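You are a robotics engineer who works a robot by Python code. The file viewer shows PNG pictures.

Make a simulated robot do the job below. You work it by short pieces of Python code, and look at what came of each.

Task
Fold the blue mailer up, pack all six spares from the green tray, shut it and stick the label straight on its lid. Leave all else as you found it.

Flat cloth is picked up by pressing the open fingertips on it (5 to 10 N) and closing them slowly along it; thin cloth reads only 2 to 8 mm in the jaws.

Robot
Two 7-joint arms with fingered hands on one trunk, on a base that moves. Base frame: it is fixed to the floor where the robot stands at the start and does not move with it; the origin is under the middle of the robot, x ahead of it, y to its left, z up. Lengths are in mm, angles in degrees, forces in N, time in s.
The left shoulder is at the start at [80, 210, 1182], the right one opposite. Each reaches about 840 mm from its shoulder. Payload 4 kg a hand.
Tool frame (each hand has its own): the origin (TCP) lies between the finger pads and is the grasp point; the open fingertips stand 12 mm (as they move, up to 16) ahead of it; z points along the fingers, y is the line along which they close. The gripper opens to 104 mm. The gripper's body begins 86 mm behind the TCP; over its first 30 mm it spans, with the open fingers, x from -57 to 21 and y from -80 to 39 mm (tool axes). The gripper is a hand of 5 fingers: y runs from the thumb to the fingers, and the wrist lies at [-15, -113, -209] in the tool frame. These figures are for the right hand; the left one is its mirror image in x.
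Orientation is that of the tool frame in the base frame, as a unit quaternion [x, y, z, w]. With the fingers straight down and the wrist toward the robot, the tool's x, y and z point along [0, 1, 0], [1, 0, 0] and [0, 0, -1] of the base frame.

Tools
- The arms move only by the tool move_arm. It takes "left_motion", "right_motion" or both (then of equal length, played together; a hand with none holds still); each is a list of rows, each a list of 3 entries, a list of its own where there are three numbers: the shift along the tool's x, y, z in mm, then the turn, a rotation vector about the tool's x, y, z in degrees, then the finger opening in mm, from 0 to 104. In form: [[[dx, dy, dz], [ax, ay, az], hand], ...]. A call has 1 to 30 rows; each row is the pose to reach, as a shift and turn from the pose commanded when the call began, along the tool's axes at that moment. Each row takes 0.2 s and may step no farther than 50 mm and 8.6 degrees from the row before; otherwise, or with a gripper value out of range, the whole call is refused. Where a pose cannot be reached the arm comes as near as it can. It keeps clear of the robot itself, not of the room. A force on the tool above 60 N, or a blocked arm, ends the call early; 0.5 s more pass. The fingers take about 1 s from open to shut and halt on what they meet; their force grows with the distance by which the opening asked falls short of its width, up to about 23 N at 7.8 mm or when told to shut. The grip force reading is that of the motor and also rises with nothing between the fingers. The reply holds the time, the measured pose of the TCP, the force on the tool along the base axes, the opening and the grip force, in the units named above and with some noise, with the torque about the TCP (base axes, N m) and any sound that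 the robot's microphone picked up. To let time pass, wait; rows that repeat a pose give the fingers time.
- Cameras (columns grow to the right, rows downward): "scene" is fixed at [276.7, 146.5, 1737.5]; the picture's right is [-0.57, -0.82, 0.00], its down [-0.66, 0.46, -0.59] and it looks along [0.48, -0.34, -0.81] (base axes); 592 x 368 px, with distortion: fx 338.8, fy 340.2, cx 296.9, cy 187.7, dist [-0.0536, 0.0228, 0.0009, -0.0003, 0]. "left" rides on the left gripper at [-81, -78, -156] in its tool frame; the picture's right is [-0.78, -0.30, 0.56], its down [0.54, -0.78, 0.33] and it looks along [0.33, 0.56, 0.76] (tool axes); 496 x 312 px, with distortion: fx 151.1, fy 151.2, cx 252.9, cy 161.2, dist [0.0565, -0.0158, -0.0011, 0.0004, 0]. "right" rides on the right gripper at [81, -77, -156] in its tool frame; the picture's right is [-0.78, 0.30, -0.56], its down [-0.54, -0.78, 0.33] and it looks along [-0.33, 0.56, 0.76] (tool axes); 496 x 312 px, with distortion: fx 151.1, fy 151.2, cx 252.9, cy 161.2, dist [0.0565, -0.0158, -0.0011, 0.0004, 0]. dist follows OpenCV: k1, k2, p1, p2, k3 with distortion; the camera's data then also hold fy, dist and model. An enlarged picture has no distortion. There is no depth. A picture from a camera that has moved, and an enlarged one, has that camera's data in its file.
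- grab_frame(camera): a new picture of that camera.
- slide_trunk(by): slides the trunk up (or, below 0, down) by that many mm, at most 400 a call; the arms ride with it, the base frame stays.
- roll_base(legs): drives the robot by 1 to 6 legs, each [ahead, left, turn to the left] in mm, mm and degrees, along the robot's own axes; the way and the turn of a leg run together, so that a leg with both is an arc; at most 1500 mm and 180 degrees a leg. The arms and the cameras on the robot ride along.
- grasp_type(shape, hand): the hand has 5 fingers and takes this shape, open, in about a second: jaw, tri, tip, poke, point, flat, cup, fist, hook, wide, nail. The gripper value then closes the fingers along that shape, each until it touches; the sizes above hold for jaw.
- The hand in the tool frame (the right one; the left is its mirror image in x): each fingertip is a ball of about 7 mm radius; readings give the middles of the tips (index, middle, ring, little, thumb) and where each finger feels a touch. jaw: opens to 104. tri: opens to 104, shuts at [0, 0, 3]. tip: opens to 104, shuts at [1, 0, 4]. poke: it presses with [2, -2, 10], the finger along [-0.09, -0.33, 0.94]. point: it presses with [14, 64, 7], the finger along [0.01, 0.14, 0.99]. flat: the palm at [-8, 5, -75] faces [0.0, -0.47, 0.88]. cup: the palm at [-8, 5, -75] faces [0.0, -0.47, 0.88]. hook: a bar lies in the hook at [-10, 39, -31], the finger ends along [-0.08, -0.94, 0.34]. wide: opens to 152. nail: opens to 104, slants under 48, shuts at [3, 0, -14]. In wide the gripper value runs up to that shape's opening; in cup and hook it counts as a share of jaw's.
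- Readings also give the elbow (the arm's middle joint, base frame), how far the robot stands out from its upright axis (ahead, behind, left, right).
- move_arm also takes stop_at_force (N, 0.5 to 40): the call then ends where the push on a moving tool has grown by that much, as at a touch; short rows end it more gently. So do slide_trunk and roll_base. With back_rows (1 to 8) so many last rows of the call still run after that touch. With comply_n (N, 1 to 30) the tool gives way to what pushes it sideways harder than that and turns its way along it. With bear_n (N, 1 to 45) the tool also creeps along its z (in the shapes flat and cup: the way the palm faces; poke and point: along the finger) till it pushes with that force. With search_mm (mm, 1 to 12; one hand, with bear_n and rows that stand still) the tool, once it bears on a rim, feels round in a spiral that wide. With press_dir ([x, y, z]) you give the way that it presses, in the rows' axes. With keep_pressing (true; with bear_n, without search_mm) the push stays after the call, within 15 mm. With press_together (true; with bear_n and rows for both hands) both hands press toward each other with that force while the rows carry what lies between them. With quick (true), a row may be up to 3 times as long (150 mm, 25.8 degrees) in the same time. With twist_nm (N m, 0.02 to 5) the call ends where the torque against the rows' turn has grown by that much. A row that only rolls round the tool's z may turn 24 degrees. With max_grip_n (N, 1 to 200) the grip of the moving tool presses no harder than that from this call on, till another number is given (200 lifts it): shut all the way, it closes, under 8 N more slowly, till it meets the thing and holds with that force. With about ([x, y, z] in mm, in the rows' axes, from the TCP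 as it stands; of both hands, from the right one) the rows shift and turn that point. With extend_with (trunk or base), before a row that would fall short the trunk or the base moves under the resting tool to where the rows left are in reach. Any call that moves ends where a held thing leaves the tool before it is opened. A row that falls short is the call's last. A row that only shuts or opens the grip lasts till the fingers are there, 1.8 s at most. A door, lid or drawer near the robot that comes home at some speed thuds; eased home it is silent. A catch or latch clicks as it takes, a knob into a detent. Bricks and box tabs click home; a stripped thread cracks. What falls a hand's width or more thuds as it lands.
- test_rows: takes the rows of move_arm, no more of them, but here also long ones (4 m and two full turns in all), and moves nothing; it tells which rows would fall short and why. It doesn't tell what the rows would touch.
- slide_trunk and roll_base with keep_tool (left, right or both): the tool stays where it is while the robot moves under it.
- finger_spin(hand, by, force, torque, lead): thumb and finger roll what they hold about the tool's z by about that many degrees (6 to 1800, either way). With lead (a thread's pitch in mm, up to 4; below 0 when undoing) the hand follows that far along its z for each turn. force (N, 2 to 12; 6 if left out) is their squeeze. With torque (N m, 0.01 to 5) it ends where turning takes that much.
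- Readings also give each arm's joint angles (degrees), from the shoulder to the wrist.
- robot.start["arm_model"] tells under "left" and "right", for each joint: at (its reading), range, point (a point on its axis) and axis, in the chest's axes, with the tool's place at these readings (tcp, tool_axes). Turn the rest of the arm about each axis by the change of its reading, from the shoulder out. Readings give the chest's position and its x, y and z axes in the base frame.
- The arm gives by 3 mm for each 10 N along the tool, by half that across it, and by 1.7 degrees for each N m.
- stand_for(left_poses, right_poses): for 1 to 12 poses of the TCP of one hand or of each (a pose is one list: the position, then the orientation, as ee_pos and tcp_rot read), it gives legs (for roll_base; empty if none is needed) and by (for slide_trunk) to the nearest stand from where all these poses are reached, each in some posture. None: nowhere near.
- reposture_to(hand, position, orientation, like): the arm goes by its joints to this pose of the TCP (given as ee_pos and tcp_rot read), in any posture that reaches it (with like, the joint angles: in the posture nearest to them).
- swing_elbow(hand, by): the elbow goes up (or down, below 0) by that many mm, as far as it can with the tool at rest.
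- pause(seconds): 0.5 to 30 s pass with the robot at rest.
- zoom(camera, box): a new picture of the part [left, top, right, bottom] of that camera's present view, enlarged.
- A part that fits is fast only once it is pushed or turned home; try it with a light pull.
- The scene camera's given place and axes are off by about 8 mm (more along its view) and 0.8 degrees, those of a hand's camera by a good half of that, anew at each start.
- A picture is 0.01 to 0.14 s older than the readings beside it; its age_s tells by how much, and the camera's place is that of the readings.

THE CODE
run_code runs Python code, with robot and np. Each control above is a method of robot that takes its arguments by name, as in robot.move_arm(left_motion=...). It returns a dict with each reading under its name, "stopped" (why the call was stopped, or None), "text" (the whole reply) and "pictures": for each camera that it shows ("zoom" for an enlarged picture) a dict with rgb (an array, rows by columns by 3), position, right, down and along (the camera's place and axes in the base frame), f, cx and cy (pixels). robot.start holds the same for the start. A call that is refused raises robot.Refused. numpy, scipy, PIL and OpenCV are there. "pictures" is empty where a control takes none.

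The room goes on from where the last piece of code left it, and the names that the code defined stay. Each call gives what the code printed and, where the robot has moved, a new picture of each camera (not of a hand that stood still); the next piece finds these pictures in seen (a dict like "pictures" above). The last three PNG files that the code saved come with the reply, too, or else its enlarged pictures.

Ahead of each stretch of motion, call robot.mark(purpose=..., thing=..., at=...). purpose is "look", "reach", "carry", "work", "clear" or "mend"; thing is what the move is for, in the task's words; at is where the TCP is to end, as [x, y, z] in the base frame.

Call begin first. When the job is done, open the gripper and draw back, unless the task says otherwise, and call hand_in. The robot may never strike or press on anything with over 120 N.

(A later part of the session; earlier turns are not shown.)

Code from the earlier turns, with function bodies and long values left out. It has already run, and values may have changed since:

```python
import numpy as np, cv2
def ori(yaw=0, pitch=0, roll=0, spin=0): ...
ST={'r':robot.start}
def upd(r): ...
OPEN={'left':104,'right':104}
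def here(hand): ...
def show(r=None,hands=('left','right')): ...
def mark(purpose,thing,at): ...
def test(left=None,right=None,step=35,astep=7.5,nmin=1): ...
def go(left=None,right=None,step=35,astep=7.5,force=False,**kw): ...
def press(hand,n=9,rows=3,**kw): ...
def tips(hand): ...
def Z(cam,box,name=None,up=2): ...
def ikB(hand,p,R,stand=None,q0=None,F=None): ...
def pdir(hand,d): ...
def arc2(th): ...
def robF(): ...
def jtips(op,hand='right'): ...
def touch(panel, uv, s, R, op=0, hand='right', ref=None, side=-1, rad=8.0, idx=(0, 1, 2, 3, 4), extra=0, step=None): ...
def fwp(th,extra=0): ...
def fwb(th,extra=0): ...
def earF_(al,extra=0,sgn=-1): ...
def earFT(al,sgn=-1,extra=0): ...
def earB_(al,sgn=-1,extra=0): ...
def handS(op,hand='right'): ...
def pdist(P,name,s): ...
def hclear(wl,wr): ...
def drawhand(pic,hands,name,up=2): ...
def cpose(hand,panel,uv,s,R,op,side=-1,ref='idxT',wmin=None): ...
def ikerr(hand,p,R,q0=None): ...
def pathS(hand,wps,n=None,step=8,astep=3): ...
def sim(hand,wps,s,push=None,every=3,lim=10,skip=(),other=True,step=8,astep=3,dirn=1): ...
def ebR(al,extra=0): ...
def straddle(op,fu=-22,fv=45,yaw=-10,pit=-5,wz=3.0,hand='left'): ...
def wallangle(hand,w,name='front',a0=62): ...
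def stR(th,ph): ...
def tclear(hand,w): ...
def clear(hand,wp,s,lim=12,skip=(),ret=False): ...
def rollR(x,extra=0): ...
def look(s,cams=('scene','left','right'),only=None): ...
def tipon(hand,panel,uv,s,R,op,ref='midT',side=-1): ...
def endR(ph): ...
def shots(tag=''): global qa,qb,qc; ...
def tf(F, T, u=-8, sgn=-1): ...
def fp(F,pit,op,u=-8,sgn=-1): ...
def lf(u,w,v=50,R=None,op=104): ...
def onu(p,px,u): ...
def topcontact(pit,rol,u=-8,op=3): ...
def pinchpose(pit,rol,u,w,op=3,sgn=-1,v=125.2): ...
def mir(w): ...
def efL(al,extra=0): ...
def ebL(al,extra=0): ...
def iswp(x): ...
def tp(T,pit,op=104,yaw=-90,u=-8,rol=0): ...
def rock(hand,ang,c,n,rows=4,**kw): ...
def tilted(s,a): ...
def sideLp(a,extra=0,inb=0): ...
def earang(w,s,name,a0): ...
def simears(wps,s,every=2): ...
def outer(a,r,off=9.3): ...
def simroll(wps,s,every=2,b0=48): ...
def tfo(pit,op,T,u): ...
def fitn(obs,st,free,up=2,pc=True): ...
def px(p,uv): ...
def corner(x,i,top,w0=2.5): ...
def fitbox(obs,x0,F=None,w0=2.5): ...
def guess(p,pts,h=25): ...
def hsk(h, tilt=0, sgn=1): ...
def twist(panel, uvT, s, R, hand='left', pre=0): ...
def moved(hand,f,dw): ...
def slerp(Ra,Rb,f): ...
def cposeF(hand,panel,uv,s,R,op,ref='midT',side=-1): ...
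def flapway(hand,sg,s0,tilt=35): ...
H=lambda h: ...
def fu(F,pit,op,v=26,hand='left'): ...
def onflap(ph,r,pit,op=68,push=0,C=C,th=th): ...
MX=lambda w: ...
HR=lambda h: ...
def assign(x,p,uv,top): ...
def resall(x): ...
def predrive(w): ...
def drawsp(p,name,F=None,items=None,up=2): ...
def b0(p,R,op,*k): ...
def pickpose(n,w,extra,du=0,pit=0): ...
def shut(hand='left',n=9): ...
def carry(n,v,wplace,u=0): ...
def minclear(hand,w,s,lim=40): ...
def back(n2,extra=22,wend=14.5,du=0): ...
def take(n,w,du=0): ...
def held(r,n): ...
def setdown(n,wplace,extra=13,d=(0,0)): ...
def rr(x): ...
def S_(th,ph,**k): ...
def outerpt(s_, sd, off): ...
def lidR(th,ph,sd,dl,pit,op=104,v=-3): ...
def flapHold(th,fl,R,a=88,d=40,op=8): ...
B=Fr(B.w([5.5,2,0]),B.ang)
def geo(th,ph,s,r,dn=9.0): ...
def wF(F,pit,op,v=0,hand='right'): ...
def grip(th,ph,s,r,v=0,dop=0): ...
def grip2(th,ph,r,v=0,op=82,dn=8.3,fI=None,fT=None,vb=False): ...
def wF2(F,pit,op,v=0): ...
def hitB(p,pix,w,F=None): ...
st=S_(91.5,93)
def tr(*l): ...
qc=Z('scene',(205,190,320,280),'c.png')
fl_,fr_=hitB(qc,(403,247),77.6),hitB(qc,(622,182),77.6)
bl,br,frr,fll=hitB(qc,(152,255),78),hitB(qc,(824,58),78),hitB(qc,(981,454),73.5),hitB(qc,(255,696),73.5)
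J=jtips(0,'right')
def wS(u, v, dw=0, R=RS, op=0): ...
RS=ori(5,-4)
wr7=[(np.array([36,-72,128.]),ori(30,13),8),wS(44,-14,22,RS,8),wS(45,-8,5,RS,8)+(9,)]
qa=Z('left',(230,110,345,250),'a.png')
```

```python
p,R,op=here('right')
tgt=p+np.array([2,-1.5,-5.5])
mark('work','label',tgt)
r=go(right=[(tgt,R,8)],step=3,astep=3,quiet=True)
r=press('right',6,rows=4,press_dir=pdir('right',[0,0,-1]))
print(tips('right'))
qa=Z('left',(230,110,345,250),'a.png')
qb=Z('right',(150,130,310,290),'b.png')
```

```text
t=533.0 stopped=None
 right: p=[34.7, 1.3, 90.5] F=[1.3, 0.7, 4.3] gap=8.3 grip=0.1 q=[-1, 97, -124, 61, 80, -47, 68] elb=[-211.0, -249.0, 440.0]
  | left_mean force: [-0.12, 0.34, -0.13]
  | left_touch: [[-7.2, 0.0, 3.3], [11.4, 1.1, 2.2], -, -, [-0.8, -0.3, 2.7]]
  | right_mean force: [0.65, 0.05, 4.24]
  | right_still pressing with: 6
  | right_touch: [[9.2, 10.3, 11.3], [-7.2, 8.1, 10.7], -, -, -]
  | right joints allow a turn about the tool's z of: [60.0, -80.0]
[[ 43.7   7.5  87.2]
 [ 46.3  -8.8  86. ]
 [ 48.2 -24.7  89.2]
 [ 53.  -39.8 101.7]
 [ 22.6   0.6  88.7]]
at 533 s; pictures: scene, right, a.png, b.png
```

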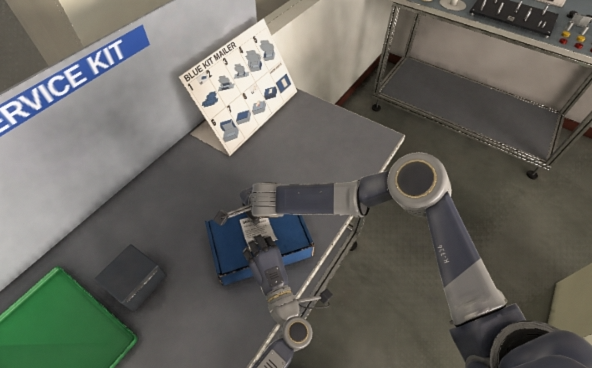

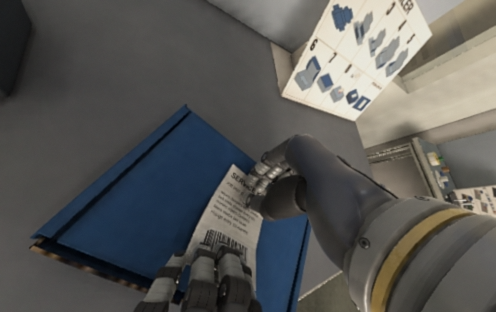

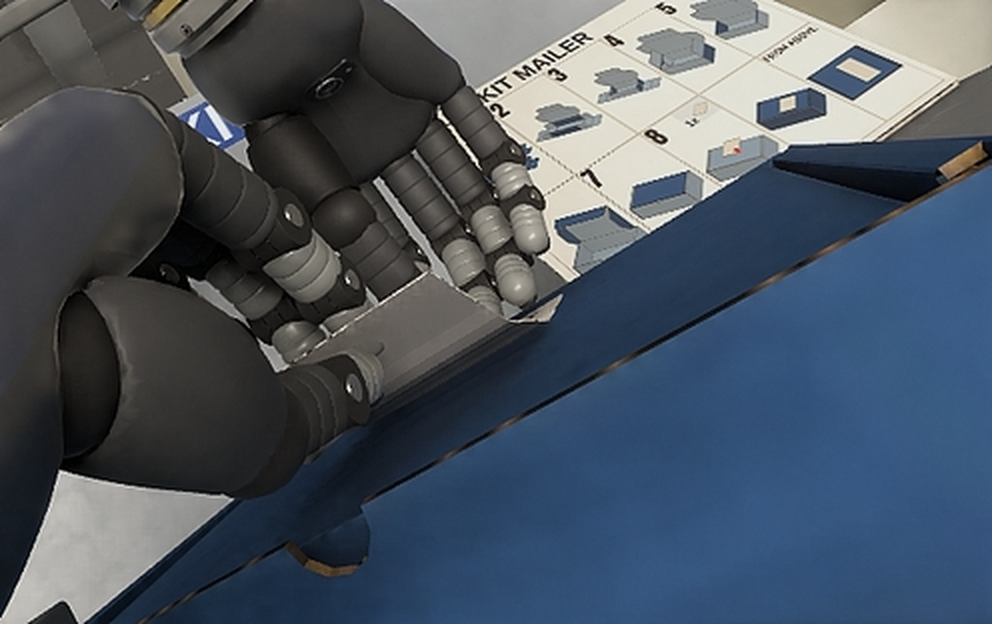

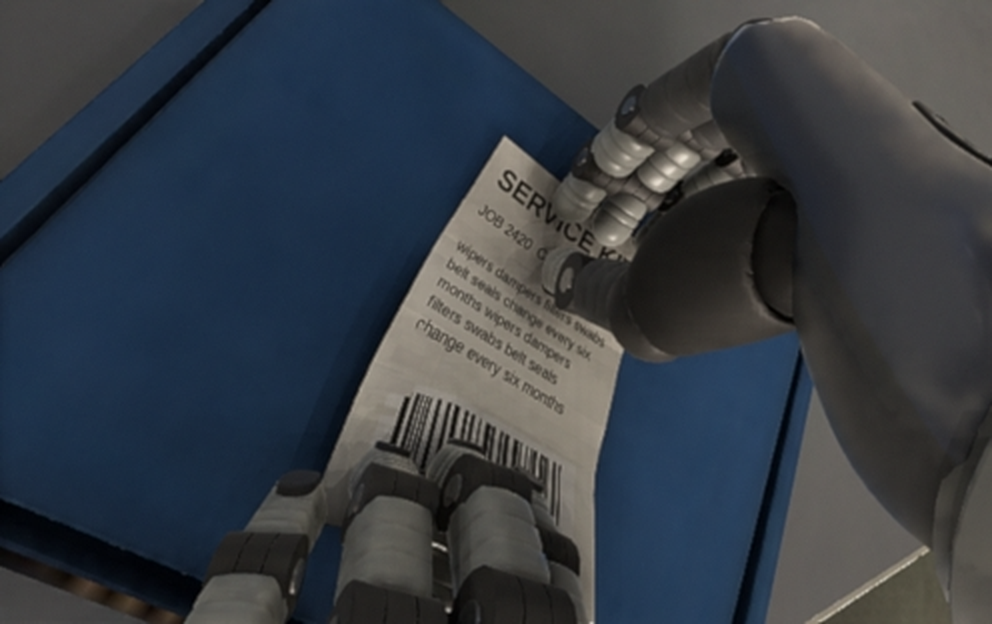

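```python
p,R,op=here('left')
w4=[(p+R[:,1]*5,R,10),(p+R[:,1]*10,R,20),(p+R[:,1]*11+np.array([-10,0,0.5]),R,22),(p+R[:,1]*11+np.array([-34,0,4]),R,22,13)]
for w in w4: print(w[0],hclear(w,here('right')),clear('left',w,st,lim=12,ret=True))
mark('clear','label',w4[-1][0])
r=go(left=w4,step=10,astep=4)
qa=Z('left',(230,110,345,250),'a.png')
qb=Z('right',(150,130,310,290),'b.png')
qc=Z('scene',(205,190,320,280),'c.png')
```

```text
[-42.8   2.  106.9] (25.3, 'idxT', 'thb2') {'front': (10.0, 'thb2', [-156.0, -10.0], 1), 'lid': (9.5, 'thb2', [303.0, -0.0], -1), 'tuck': (11.7, 'thb2', [316.0, -2.0], 1)}
[-40.5   2.1 111.3] (18.5, 'idxT', 'thb2') {'lid': (10.8, 'thb2', [303.0, -0.0], -1)}
[-50.    2.1 112.7] (26.6, 'idxT', 'thb1') {'front': (11.5, 'thb2', [-156.0, -10.0], 1), 'lid': (11.9, 'thb2', [313.0, -0.0], -1)}
[-74.    2.1 116.2] (49.0, 'idxT', 'thb1') {}
t=535.1 stopped=None
 left: p=[-75.4, 0.5, 116.3] F=[-0.2, -0.1, 1.2] gap=22.5 grip=0.2 q=[45, 16, -106, 92, 94, 66, -85] elb=[-455.0, 264.0, 108.0]
 right: p=[33.7, 1.7, 89.2] F=[-1.5, 0.3, 7.2] gap=7.7 grip=0.0 q=[0, 97, -123, 61, 80, -47, 68] elb=[-212.0, -249.0, 435.0]
  | left_touch: [-, -, -, -, [0.7, -13.6, 3.0]]
  | right_still pressing with: 6
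  | right_touch: [[9.0, 11.2, 12.0], [-7.2, 8.8, 12.3], -, -, -]
  | left joints allow a turn about the tool's z of: [90.0, -240.0]
at 535 s; pictures: scene, left, a.png, b.png, c.png
```

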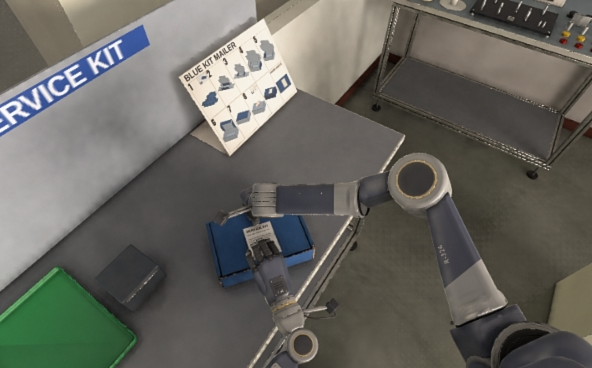

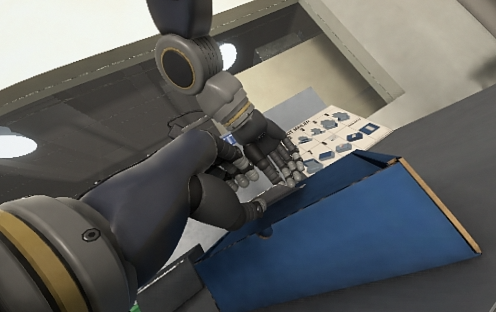

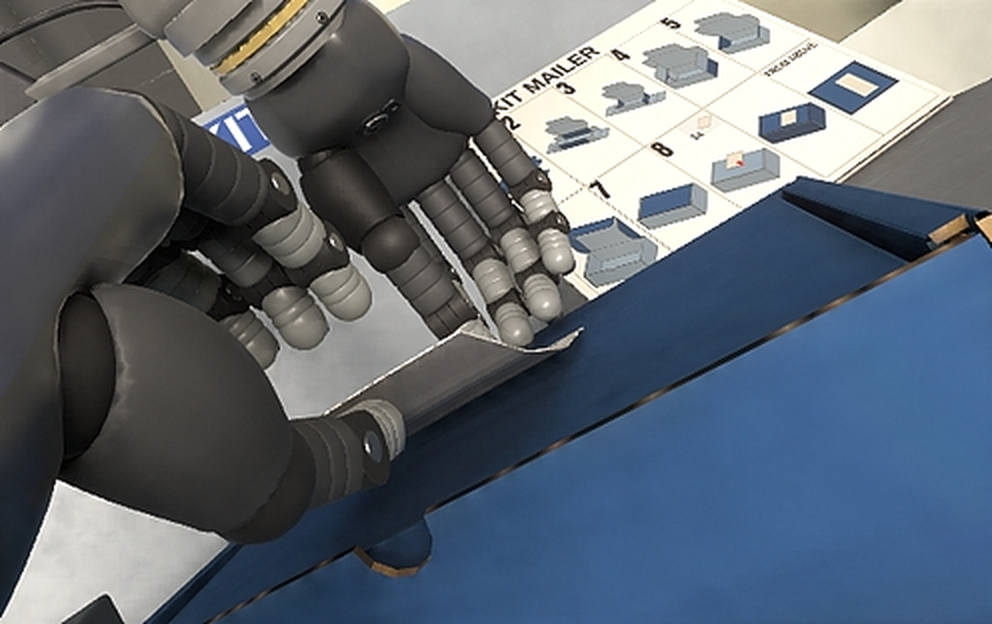

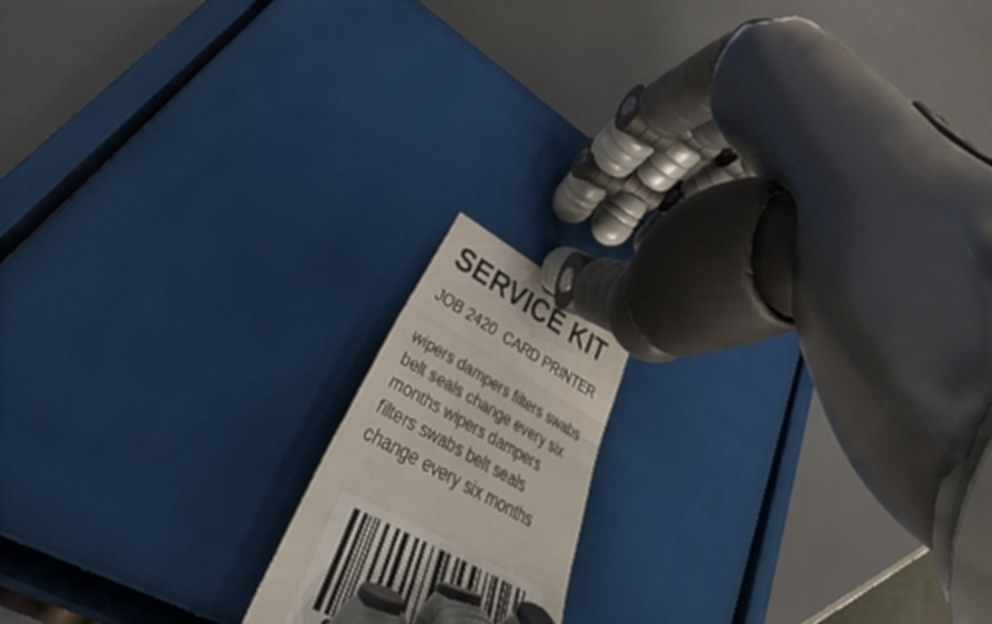

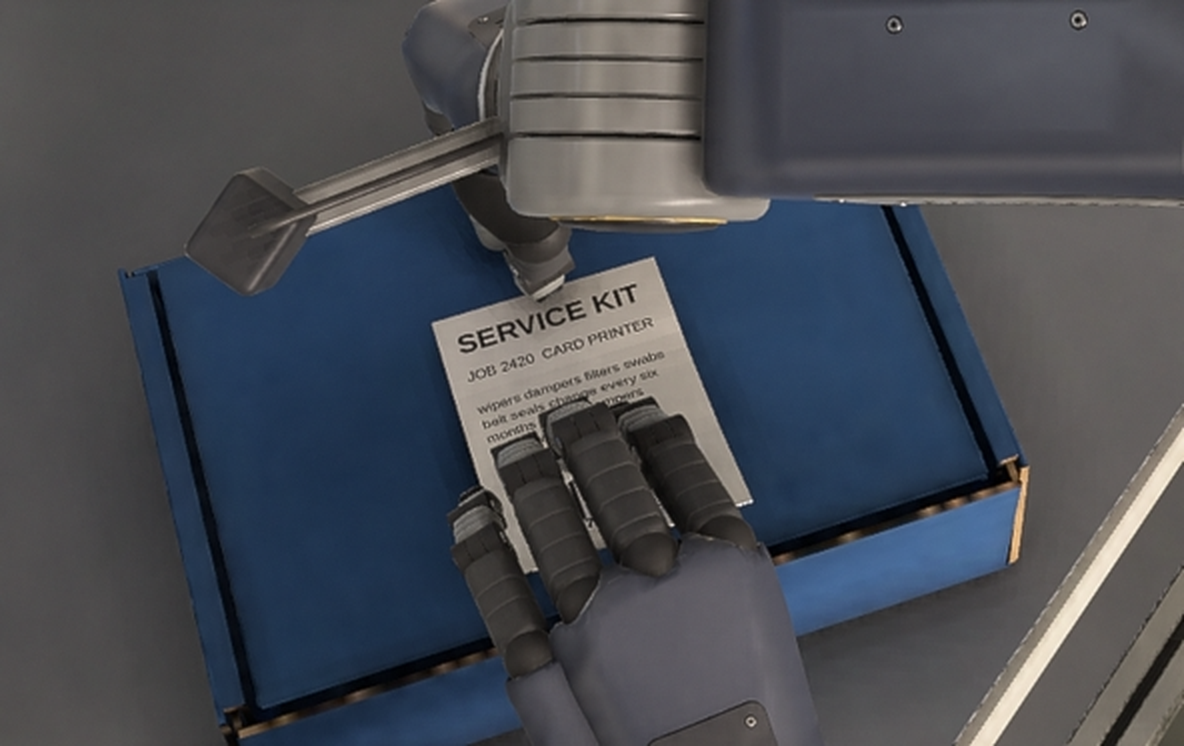

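```python
print(tips('left')); print(ST['r']['text'][:1800])
qa=Z('left',(235,175,310,225),'a.png')
qb=Z('right',(160,200,280,310),'b.png')
qd=Z('left',(238,188,278,222),'c.png')
print([hitB(qc,x,w) for x,w in (((431,323),77.2),((655,257),77.2),((157,270),78),((996,473),73.5),((259,708),73.5))])
```

```text
[[-62.4  -5.9 129.9]
 [-64.6  12.1 130.4]
 [-69.5  26.8 133.4]
 [-80.4  41.7 141.5]
 [-81.6   0.5  96.9]]
time_s: 535.1
left_ee_pos: [620.0, -5.0, 965.9]
left_tcp_rot: [0.666, 0.538, 0.341, 0.388]
left_force: [-0.2, -0.1, 1.2]
left_moment: [-0.03, 0.0, -0.01]
left_finger_gap: 22.5
left_grip_force: 0.2
left_shape: jaw
left_fingertips: [[-6.8, 18.1, 4.6], [11.3, 17.5, 3.9], [26.4, 17.9, -0.7], [42.4, 20.0, -12.9], [-0.3, -20.0, 3.6]]
left_touch: [-, -, -, -, [0.7, -13.6, 3.0]]
left_joint angles: [45.4, 15.6, -105.8, 92.0, 93.7, 65.6, -85.4]
left_elbow: [321.6, 347.7, 957.1]
right_ee_pos: [725.7, -31.9, 938.8]
right_tcp_rot: [0.767, 0.641, -0.02, -0.026]
right_force: [-1.4, 0.7, 7.2]
right_still pressing with: 6
right_moment: [0.04, -0.09, 0.04]
right_finger_gap: 7.7
right_grip_force: 0.0
right_shape: jaw
right_fingertips: [[6.1, 11.1, 4.1], [-11.0, 11.0, 3.8], [-27.0, 11.4, 0.5], [-42.4, 14.1, -12.3], [0.3, -12.0, 2.6]]
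right_touch: [[9.0, 11.2, 12.0], [-7.2, 8.8, 12.3], -, -, -]
right_joint angles: [-0.5, 96.8, -123.4, 60.6, 80.2, -46.9, 67.8]
right_elbow: [424.1, -211.3, 1284.5]
left joints allow a turn about the tool's z of: [90.0, -240.0]
trunk travel left (down, up): [-616.0, 224.0]
robot x, y, heading: [119.7, 108.0, -15.7]
stands out: [675.0, 270.0, 352.0, 299.0]
chest position: [123.4, 106.2, 1241.8]
chest axes: [[0.9628, -0.2702, -0.0018], [0.2702, 0.9628, -0.0001], [0.0017, -0.0004, 1.0]]
[array([20.2, 37.3, 77.2]), array([ 19.3, -39.1,  77.2]), array([ 69.6, 117.6,  78. ]), array([ -91. , -118.1,   73.5]), array([-88.4, 119.3,  73.5])]
at 535 s; pictures: a.png, b.png, c.png
```

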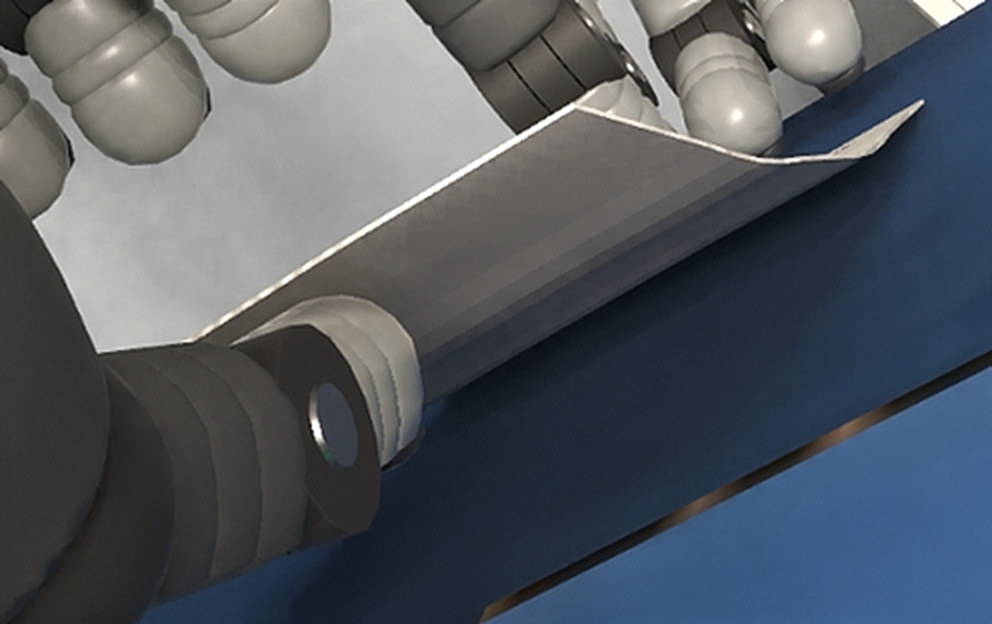

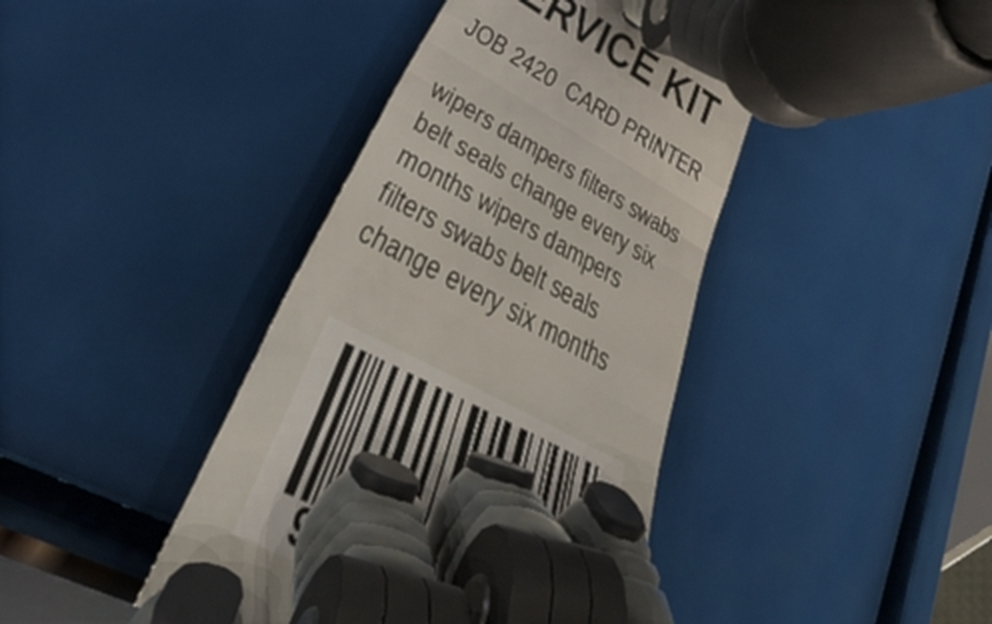

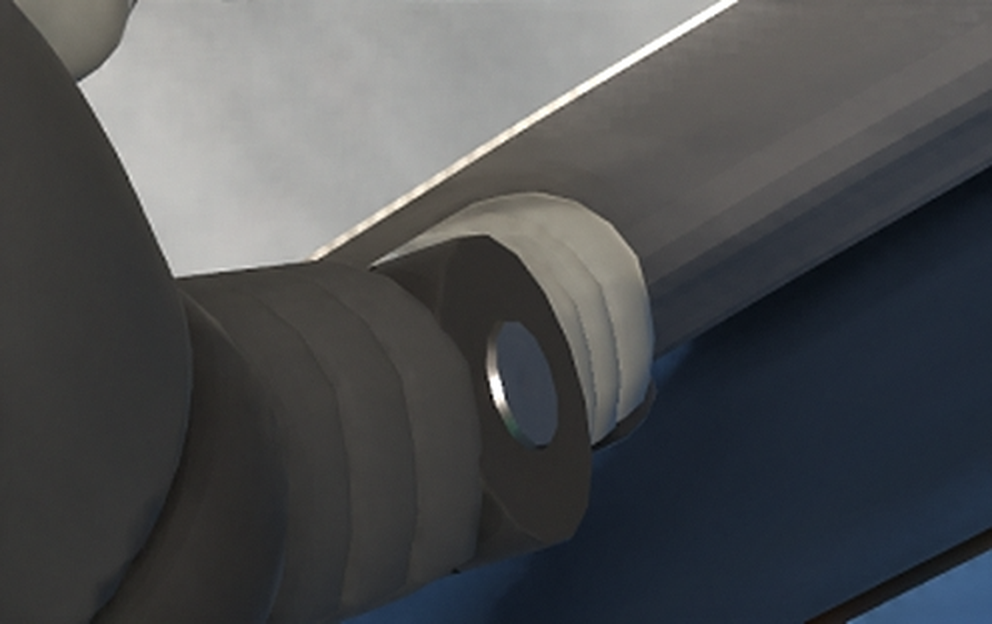

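```python
print('near right',B.l(tr((qa,(577,105)),(qc,(752,502)))[0]))
pL,RLb,opL=here('left')
Lt=(pL+np.array([26,0.8,-5]),RLb,22)
print(clear('left',Lt,st,lim=15,ret=True))
for yaw in (30,45,60,75,90):
    R_=ori(yaw,-3)
    out=[]
    for u in (30,20,10,0):
        w=wS(u,2,0,R_,8); out.append((u,hclear(Lt,w)[0]))
    print(yaw,out,test(right=[wS(40,2,15,R_,8),wS(40,2,0,R_,8),wS(10,2,0,R_,8)],step=30,astep=8), ikB('right',wS(40,2,0,R_,8)[0],R_))
```

```text
near right [-89.2 -38.1 105.8]
{'front': (10.1, 'thb2', [-156.0, -10.0], 1), 'lid': (10.4, 'thb2', [312.0, -1.0], -1), 'tuck': (10.8, 'thb2', [316.0, -1.0], 1)}
30 [(30, 9.4), (20, -0.3), (10, -9.9), (0, -17.1)] (True, '5 rows: every row is in reach') err 0/0 mg 42 q [10, 82, -96, 62, 69, -50, 30] wristC [528, -31, -87] elbC [367, -280, -39]
45 [(30, 15.0), (20, 5.9), (10, -1.9), (0, -6.6)] (True, '7 rows: every row is in reach') err 0/0 mg 43 q [11, 81, -95, 59, 83, -47, 3] wristC [548, -54, -87] elbC [364, -288, -43]
60 [(30, 24.0), (20, 15.7), (10, 8.5), (0, 3.3)] (True, '9 rows: every row is in reach') err 0/0 mg 46 q [11, 78, -88, 52, 93, -52, -24] wristC [572, -71, -87] elbC [362, -284, -60]
75 [(30, 34.5), (20, 26.2), (10, 18.0), (0, 8.6)] (True, '11 rows: every row is in reach') err 0/0 mg 40 q [7, 76, -81, 42, 99, -62, -48] wristC [600, -81, -87] elbC [364, -266, -73]
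90 [(30, 32.5), (20, 22.6), (10, 12.8), (0, 3.0)] (True, '13 rows: every row is in reach') err 0/0 mg 26 q [1, 77, -75, 28, 103, -72, -71] wristC [629, -83, -87] elbC [369, -233, -70]
at 535 s; pictures: scene
```

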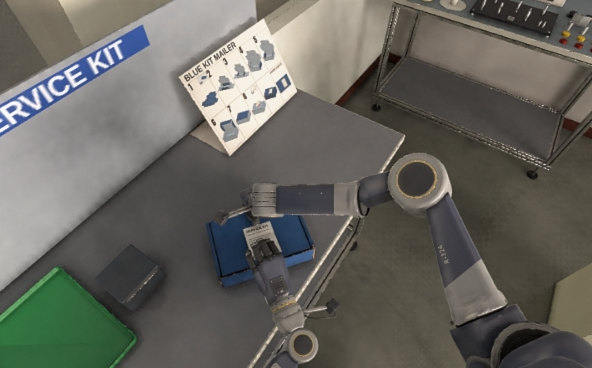

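```python
pR,RR,_=here('right')
RS2=ori(75,-3)
Lt=(pL+np.array([28,0.8,-5]),RLb,22)
wr8=[(pR+np.array([0,0,16]),RR,8),wS(46,-2,24,ori(28,-3),8),wS(40,6,24,ori(55,-3),8),wS(30,10,22,RS2,8)]
wl8=[(pL,RLb,22),(pL+np.array([9,0.3,-1]),RLb,22),(pL+np.array([19,0.6,-3]),RLb,22),Lt]
print(test(left=wl8,right=wr8,step=9,astep=7.5))
print([hclear(a,b)[0] for a,b in zip(wl8,wr8)])
mark('mend','label',Lt[0])
r=go(left=wl8,right=wr8,step=9,astep=7.5)
print(tips('right'))
qa=Z('left',(230,110,345,250),'a.png')
qb=Z('right',(130,110,330,290),'b.png')
qc=Z('scene',(205,190,320,280),'c.png')
```

```text
(True, '12 rows: every row is in reach')
[53.2, 46.5, 39.0, 30.6]
t=538.2 stopped=None
 left: p=[-45.9, 0.9, 109.6] F=[-0.4, 0.9, -0.3] gap=24.0 grip=0.0 q=[36, 16, -93, 88, 94, 62, -84] elb=[-446.0, 257.0, 105.0]
 right: p=[17.6, 1.6, 111.0] F=[0.4, -1.6, -0.8] gap=6.9 grip=0.0 q=[9, 84, -94, 48, 112, -57, -45] elb=[-219.0, -301.0, 367.0]
  | left_touch: [-, -, -, -, [0.3, -12.8, 4.3]]
  | left joints allow a turn about the tool's z of: [90.0, -250.0]
  | right joints allow a turn about the tool's z of: [140.0, -30.0]
[[ 15.1  13.9 106.6]
 [ 30.9   9.2 106.6]
 [ 46.6   5.6 109.8]
 [ 62.3   4.9 122.4]
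 [ 14.1 -10.  109. ]]
at 538 s; pictures: scene, right, left, a.png, b.png, c.png
```

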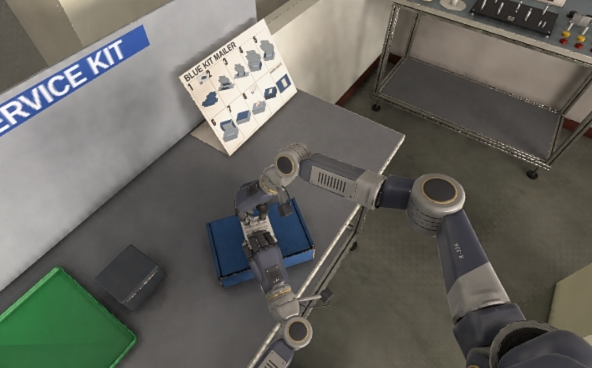

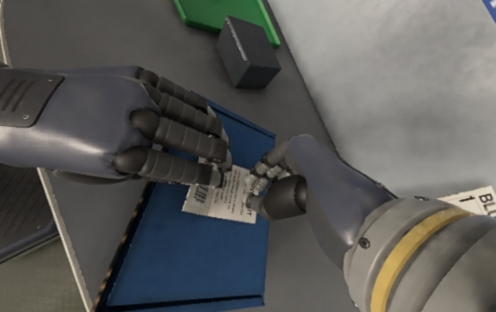

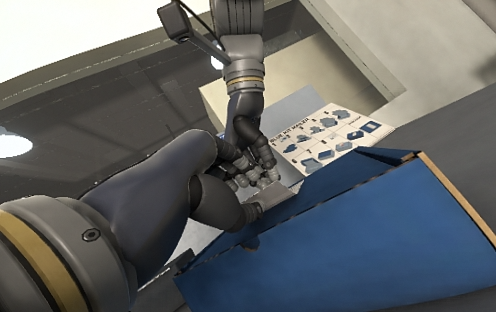

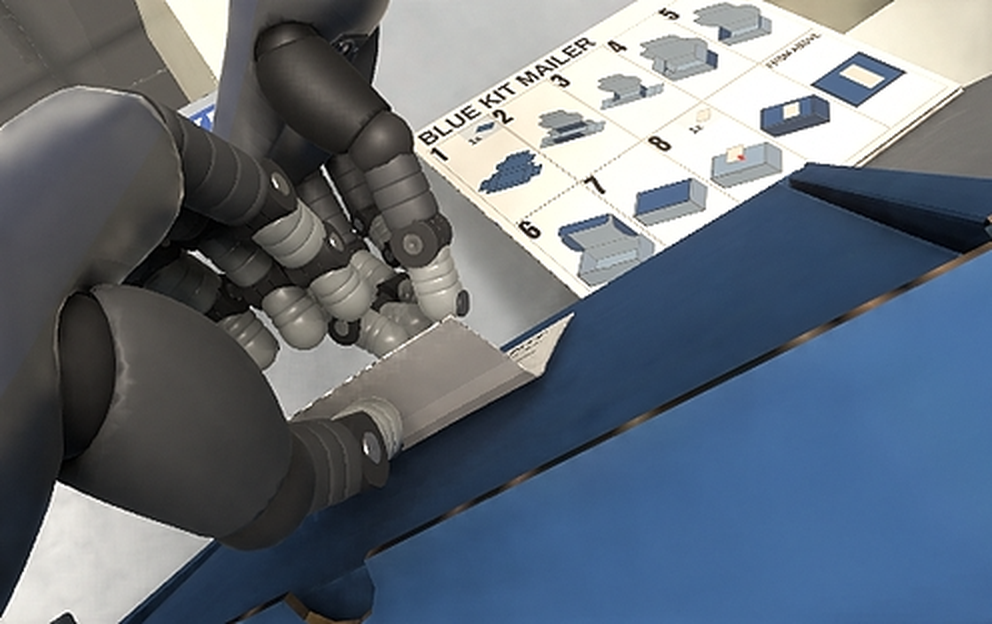

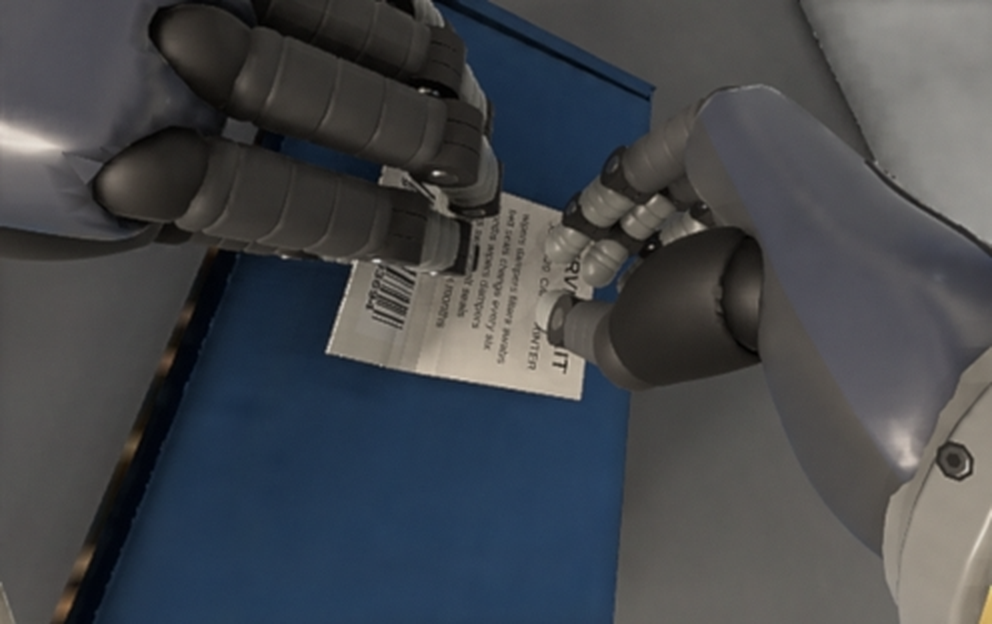

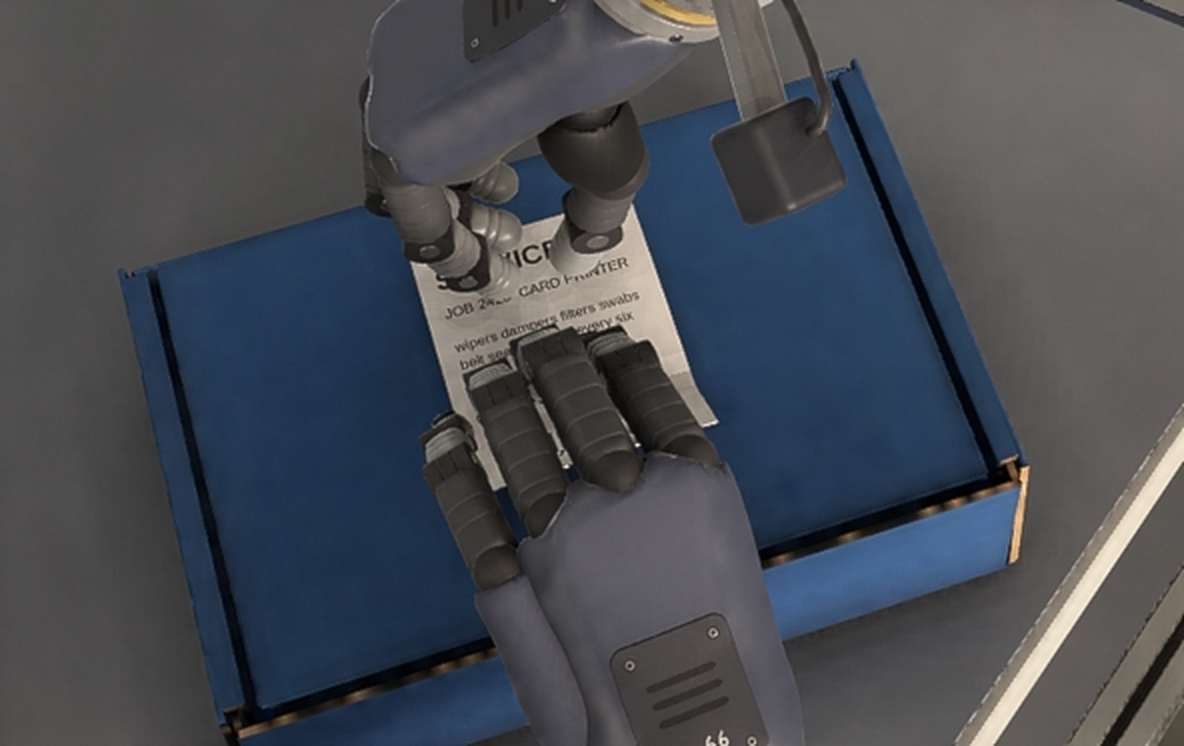

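```python
print('scene left side',hitB(qc,(412,264),77.2),hitB(qc,(452,393),76.3))
print('scene right side',hitB(qc,(635,207),77.2),hitB(qc,(688,366),76.3))
print('lid left side',hitB(qc,(157,270),78),hitB(qc,(259,708),73.5),'right',hitB(qc,(834,76),78),hitB(qc,(996,473),73.5))
print('rightcam far right corner',hitB(qb,(580,400),77.4),'side',hitB(qb,(420,374),76.3),'hinge',hitB(qb,(630,392),78),hitB(qb,(612,620),78),hitB(qb,(650,102),78))
print('tri far right',B.l(tr((qb,(580,400)),(qa,(573,314)))[0]))
```

```text
scene left side [43.9 37.6 77.2] [-6.6 37.4 76.3]
scene right side [ 40.2 -38.6  77.2] [-22.9 -37.2  76.3]
lid left side [ 69.6 117.6  78. ] [-88.4 119.3  73.5] right [  67.5 -119.3   78. ] [ -91.  -118.1   73.5]
rightcam far right corner [ 45.3 -38.5  77.4] side [-22.4 -37.6  76.3] hinge [ 70.3 -32.4  78. ] [  68.8 -112.3   78. ] [ 71.  116.8  78. ]
tri far right [ 45.5 -38.3  77. ]
at 538 s; pictures: none, as the robot has not moved
```

```python
w9=[wS(13,6,9,RS2,8),wS(9,5,1.0,RS2,8)+(5,)]
print([hclear(here('left'),w)[0] for w in w9])
mark('work','label',w9[-1][0])
r=go(right=w9,step=11,astep=5)
print(tips('right'))
pR,RR,_=here('right')
dt=RR.T@np.array([1,0,0.028])
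rows=[[[0,0,0],[0,0,0],8]]*4+[[(dt*x).tolist(),[0,0,0],8] for x in (4,9,14,19,24,28,31,31)]
mark('work','label',pR+[31,0,0])
r=upd(robot.move_arm(right_motion=rows,bear_n=9,press_dir=pdir('right',[0,0,-1]),keep_pressing=True)); show()
print(tips('right'))
qa=Z('left',(230,110,345,250),'a.png')
qb=Z('right',(130,110,330,290),'b.png')
qc=Z('scene',(205,190,320,280),'c.png')
```

```text
[15.2, 13.1]
t=539.5 stopped=None
 left: p=[-45.6, 0.7, 109.2] F=[1.8, -0.6, -0.7] gap=22.1 grip=0.1 q=[36, 16, -93, 88, 94, 62, -84] elb=[-444.0, 254.0, 104.0]
 right: p=[-5.9, -3.0, 89.8] F=[0.6, -0.8, 0.7] gap=6.9 grip=0.0 q=[13, 83, -98, 56, 111, -53, -42] elb=[-224.0, -323.0, 358.0]
  | left_touch: [-, -, -, -, [0.0, -13.2, 5.6]]
  | right_touch: [[5.2, 13.7, 11.6], -, -, -, -]
  | right joints allow a turn about the tool's z of: [150.0, -40.0]
[[ -8.3   9.3  85.4]
 [  7.5   4.6  85.4]
 [ 23.2   1.1  88.6]
 [ 39.    0.3 101.1]
 [ -9.3 -14.6  87.8]]
t=542.4 stopped=None
 left: p=[-46.5, 0.7, 110.5] F=[-0.2, -0.6, -0.1] gap=21.6 grip=0.0 q=[36, 17, -93, 88, 94, 62, -84] elb=[-439.0, 256.0, 101.0]
 right: p=[25.3, -0.9, 89.3] F=[-3.8, -0.3, 9.5] gap=9.0 grip=0.1 q=[8, 82, -94, 43, 113, -57, -49] elb=[-217.0, -295.0, 347.0]
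  | right_still pressing with: 9
  | right_touch: [[5.3, 12.2, 12.7], [-14.0, 7.7, 11.9], -, -, -]
  | right joints allow a turn about the tool's z of: [140.0, -20.0]
[[ 22.2  11.1  84.6]
 [ 38.6   6.8  84.9]
 [ 54.3   3.2  88.1]
 [ 70.1   2.5 100.7]
 [ 21.9 -12.5  87.3]]
at 542 s; pictures: scene, right, a.png, b.png, c.png
```

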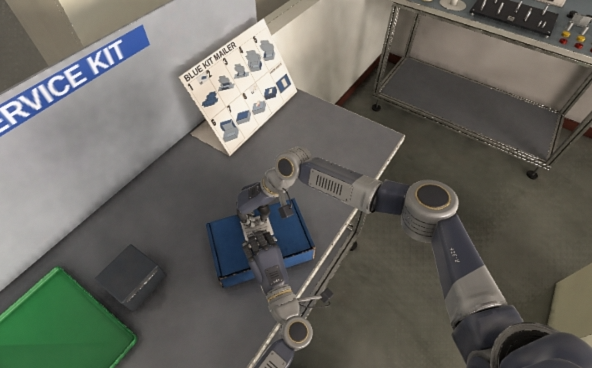

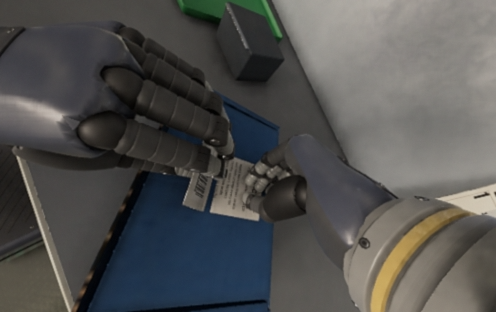

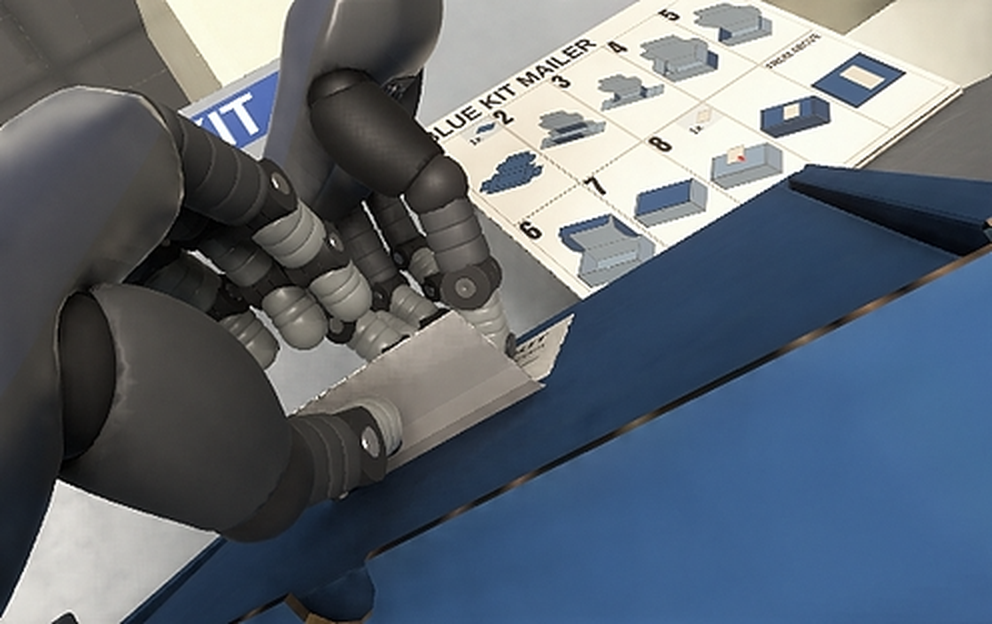

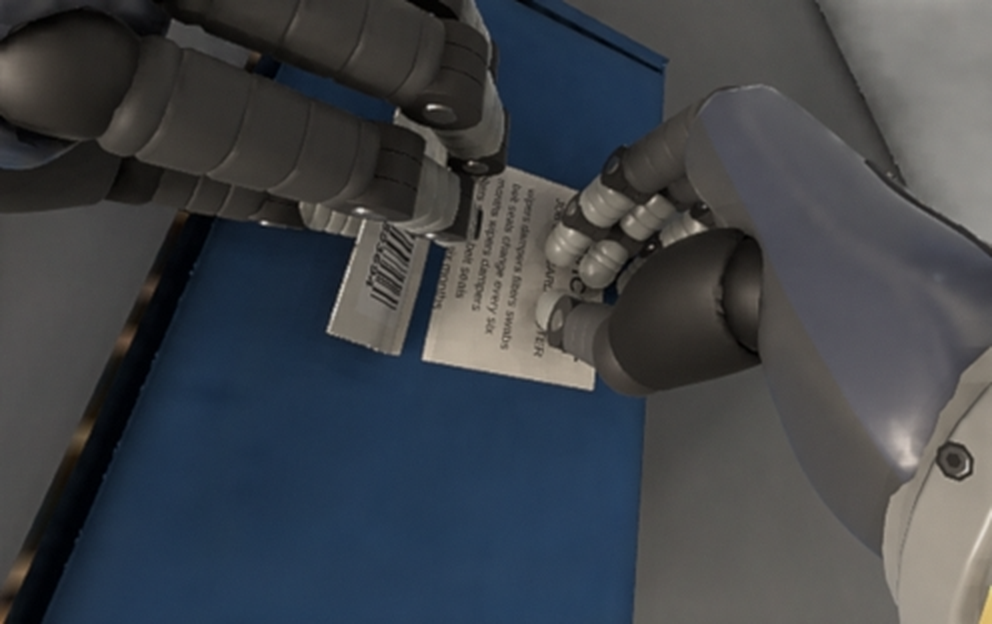

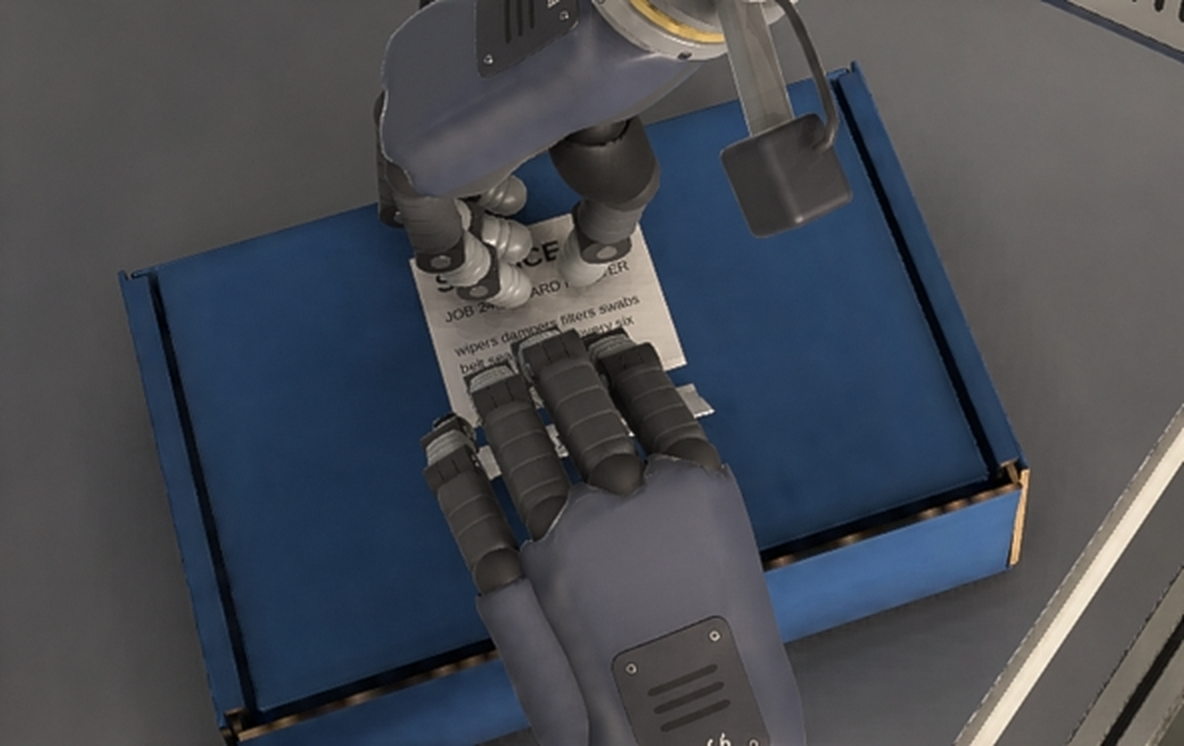

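```python
print(ST['r']['text'][-700:])
qa=Z('left',(240,180,310,225),'a.png')
qb=Z('right',(172,170,232,222),'b.png')
qc=Z('scene',(240,215,285,250),'c.png')
```

```text
right_moment: [0.09, -0.01, 0.06]
right_finger_gap: 9.0
right_grip_force: 0.1
right_shape: jaw
right_fingertips: [[6.0, 11.0, 4.2], [-11.0, 11.0, 3.8], [-27.0, 11.4, 0.5], [-42.4, 14.1, -12.3], [0.3, -12.0, 2.6]]
right_touch: [[5.3, 12.2, 12.7], [-14.0, 7.7, 11.9], -, -, -]
right_joint angles: [7.6, 81.6, -93.5, 43.1, 112.6, -56.8, -49.4]
right_elbow: [406.7, -253.8, 1196.4]
right joints allow a turn about the tool's z of: [140.0, -20.0]
trunk travel left (down, up): [-616.0, 224.0]
robot x, y, heading: [119.7, 108.0, -15.7]
stands out: [678.0, 270.0, 345.0, 335.0]
chest position: [122.2, 106.7, 1240.2]
chest axes: [[0.9628, -0.2702, -0.0012], [0.2702, 0.9628, 0.0002], [0.001, -0.0005, 1.0]]
at 542 s; pictures: a.png, b.png, c.png
```

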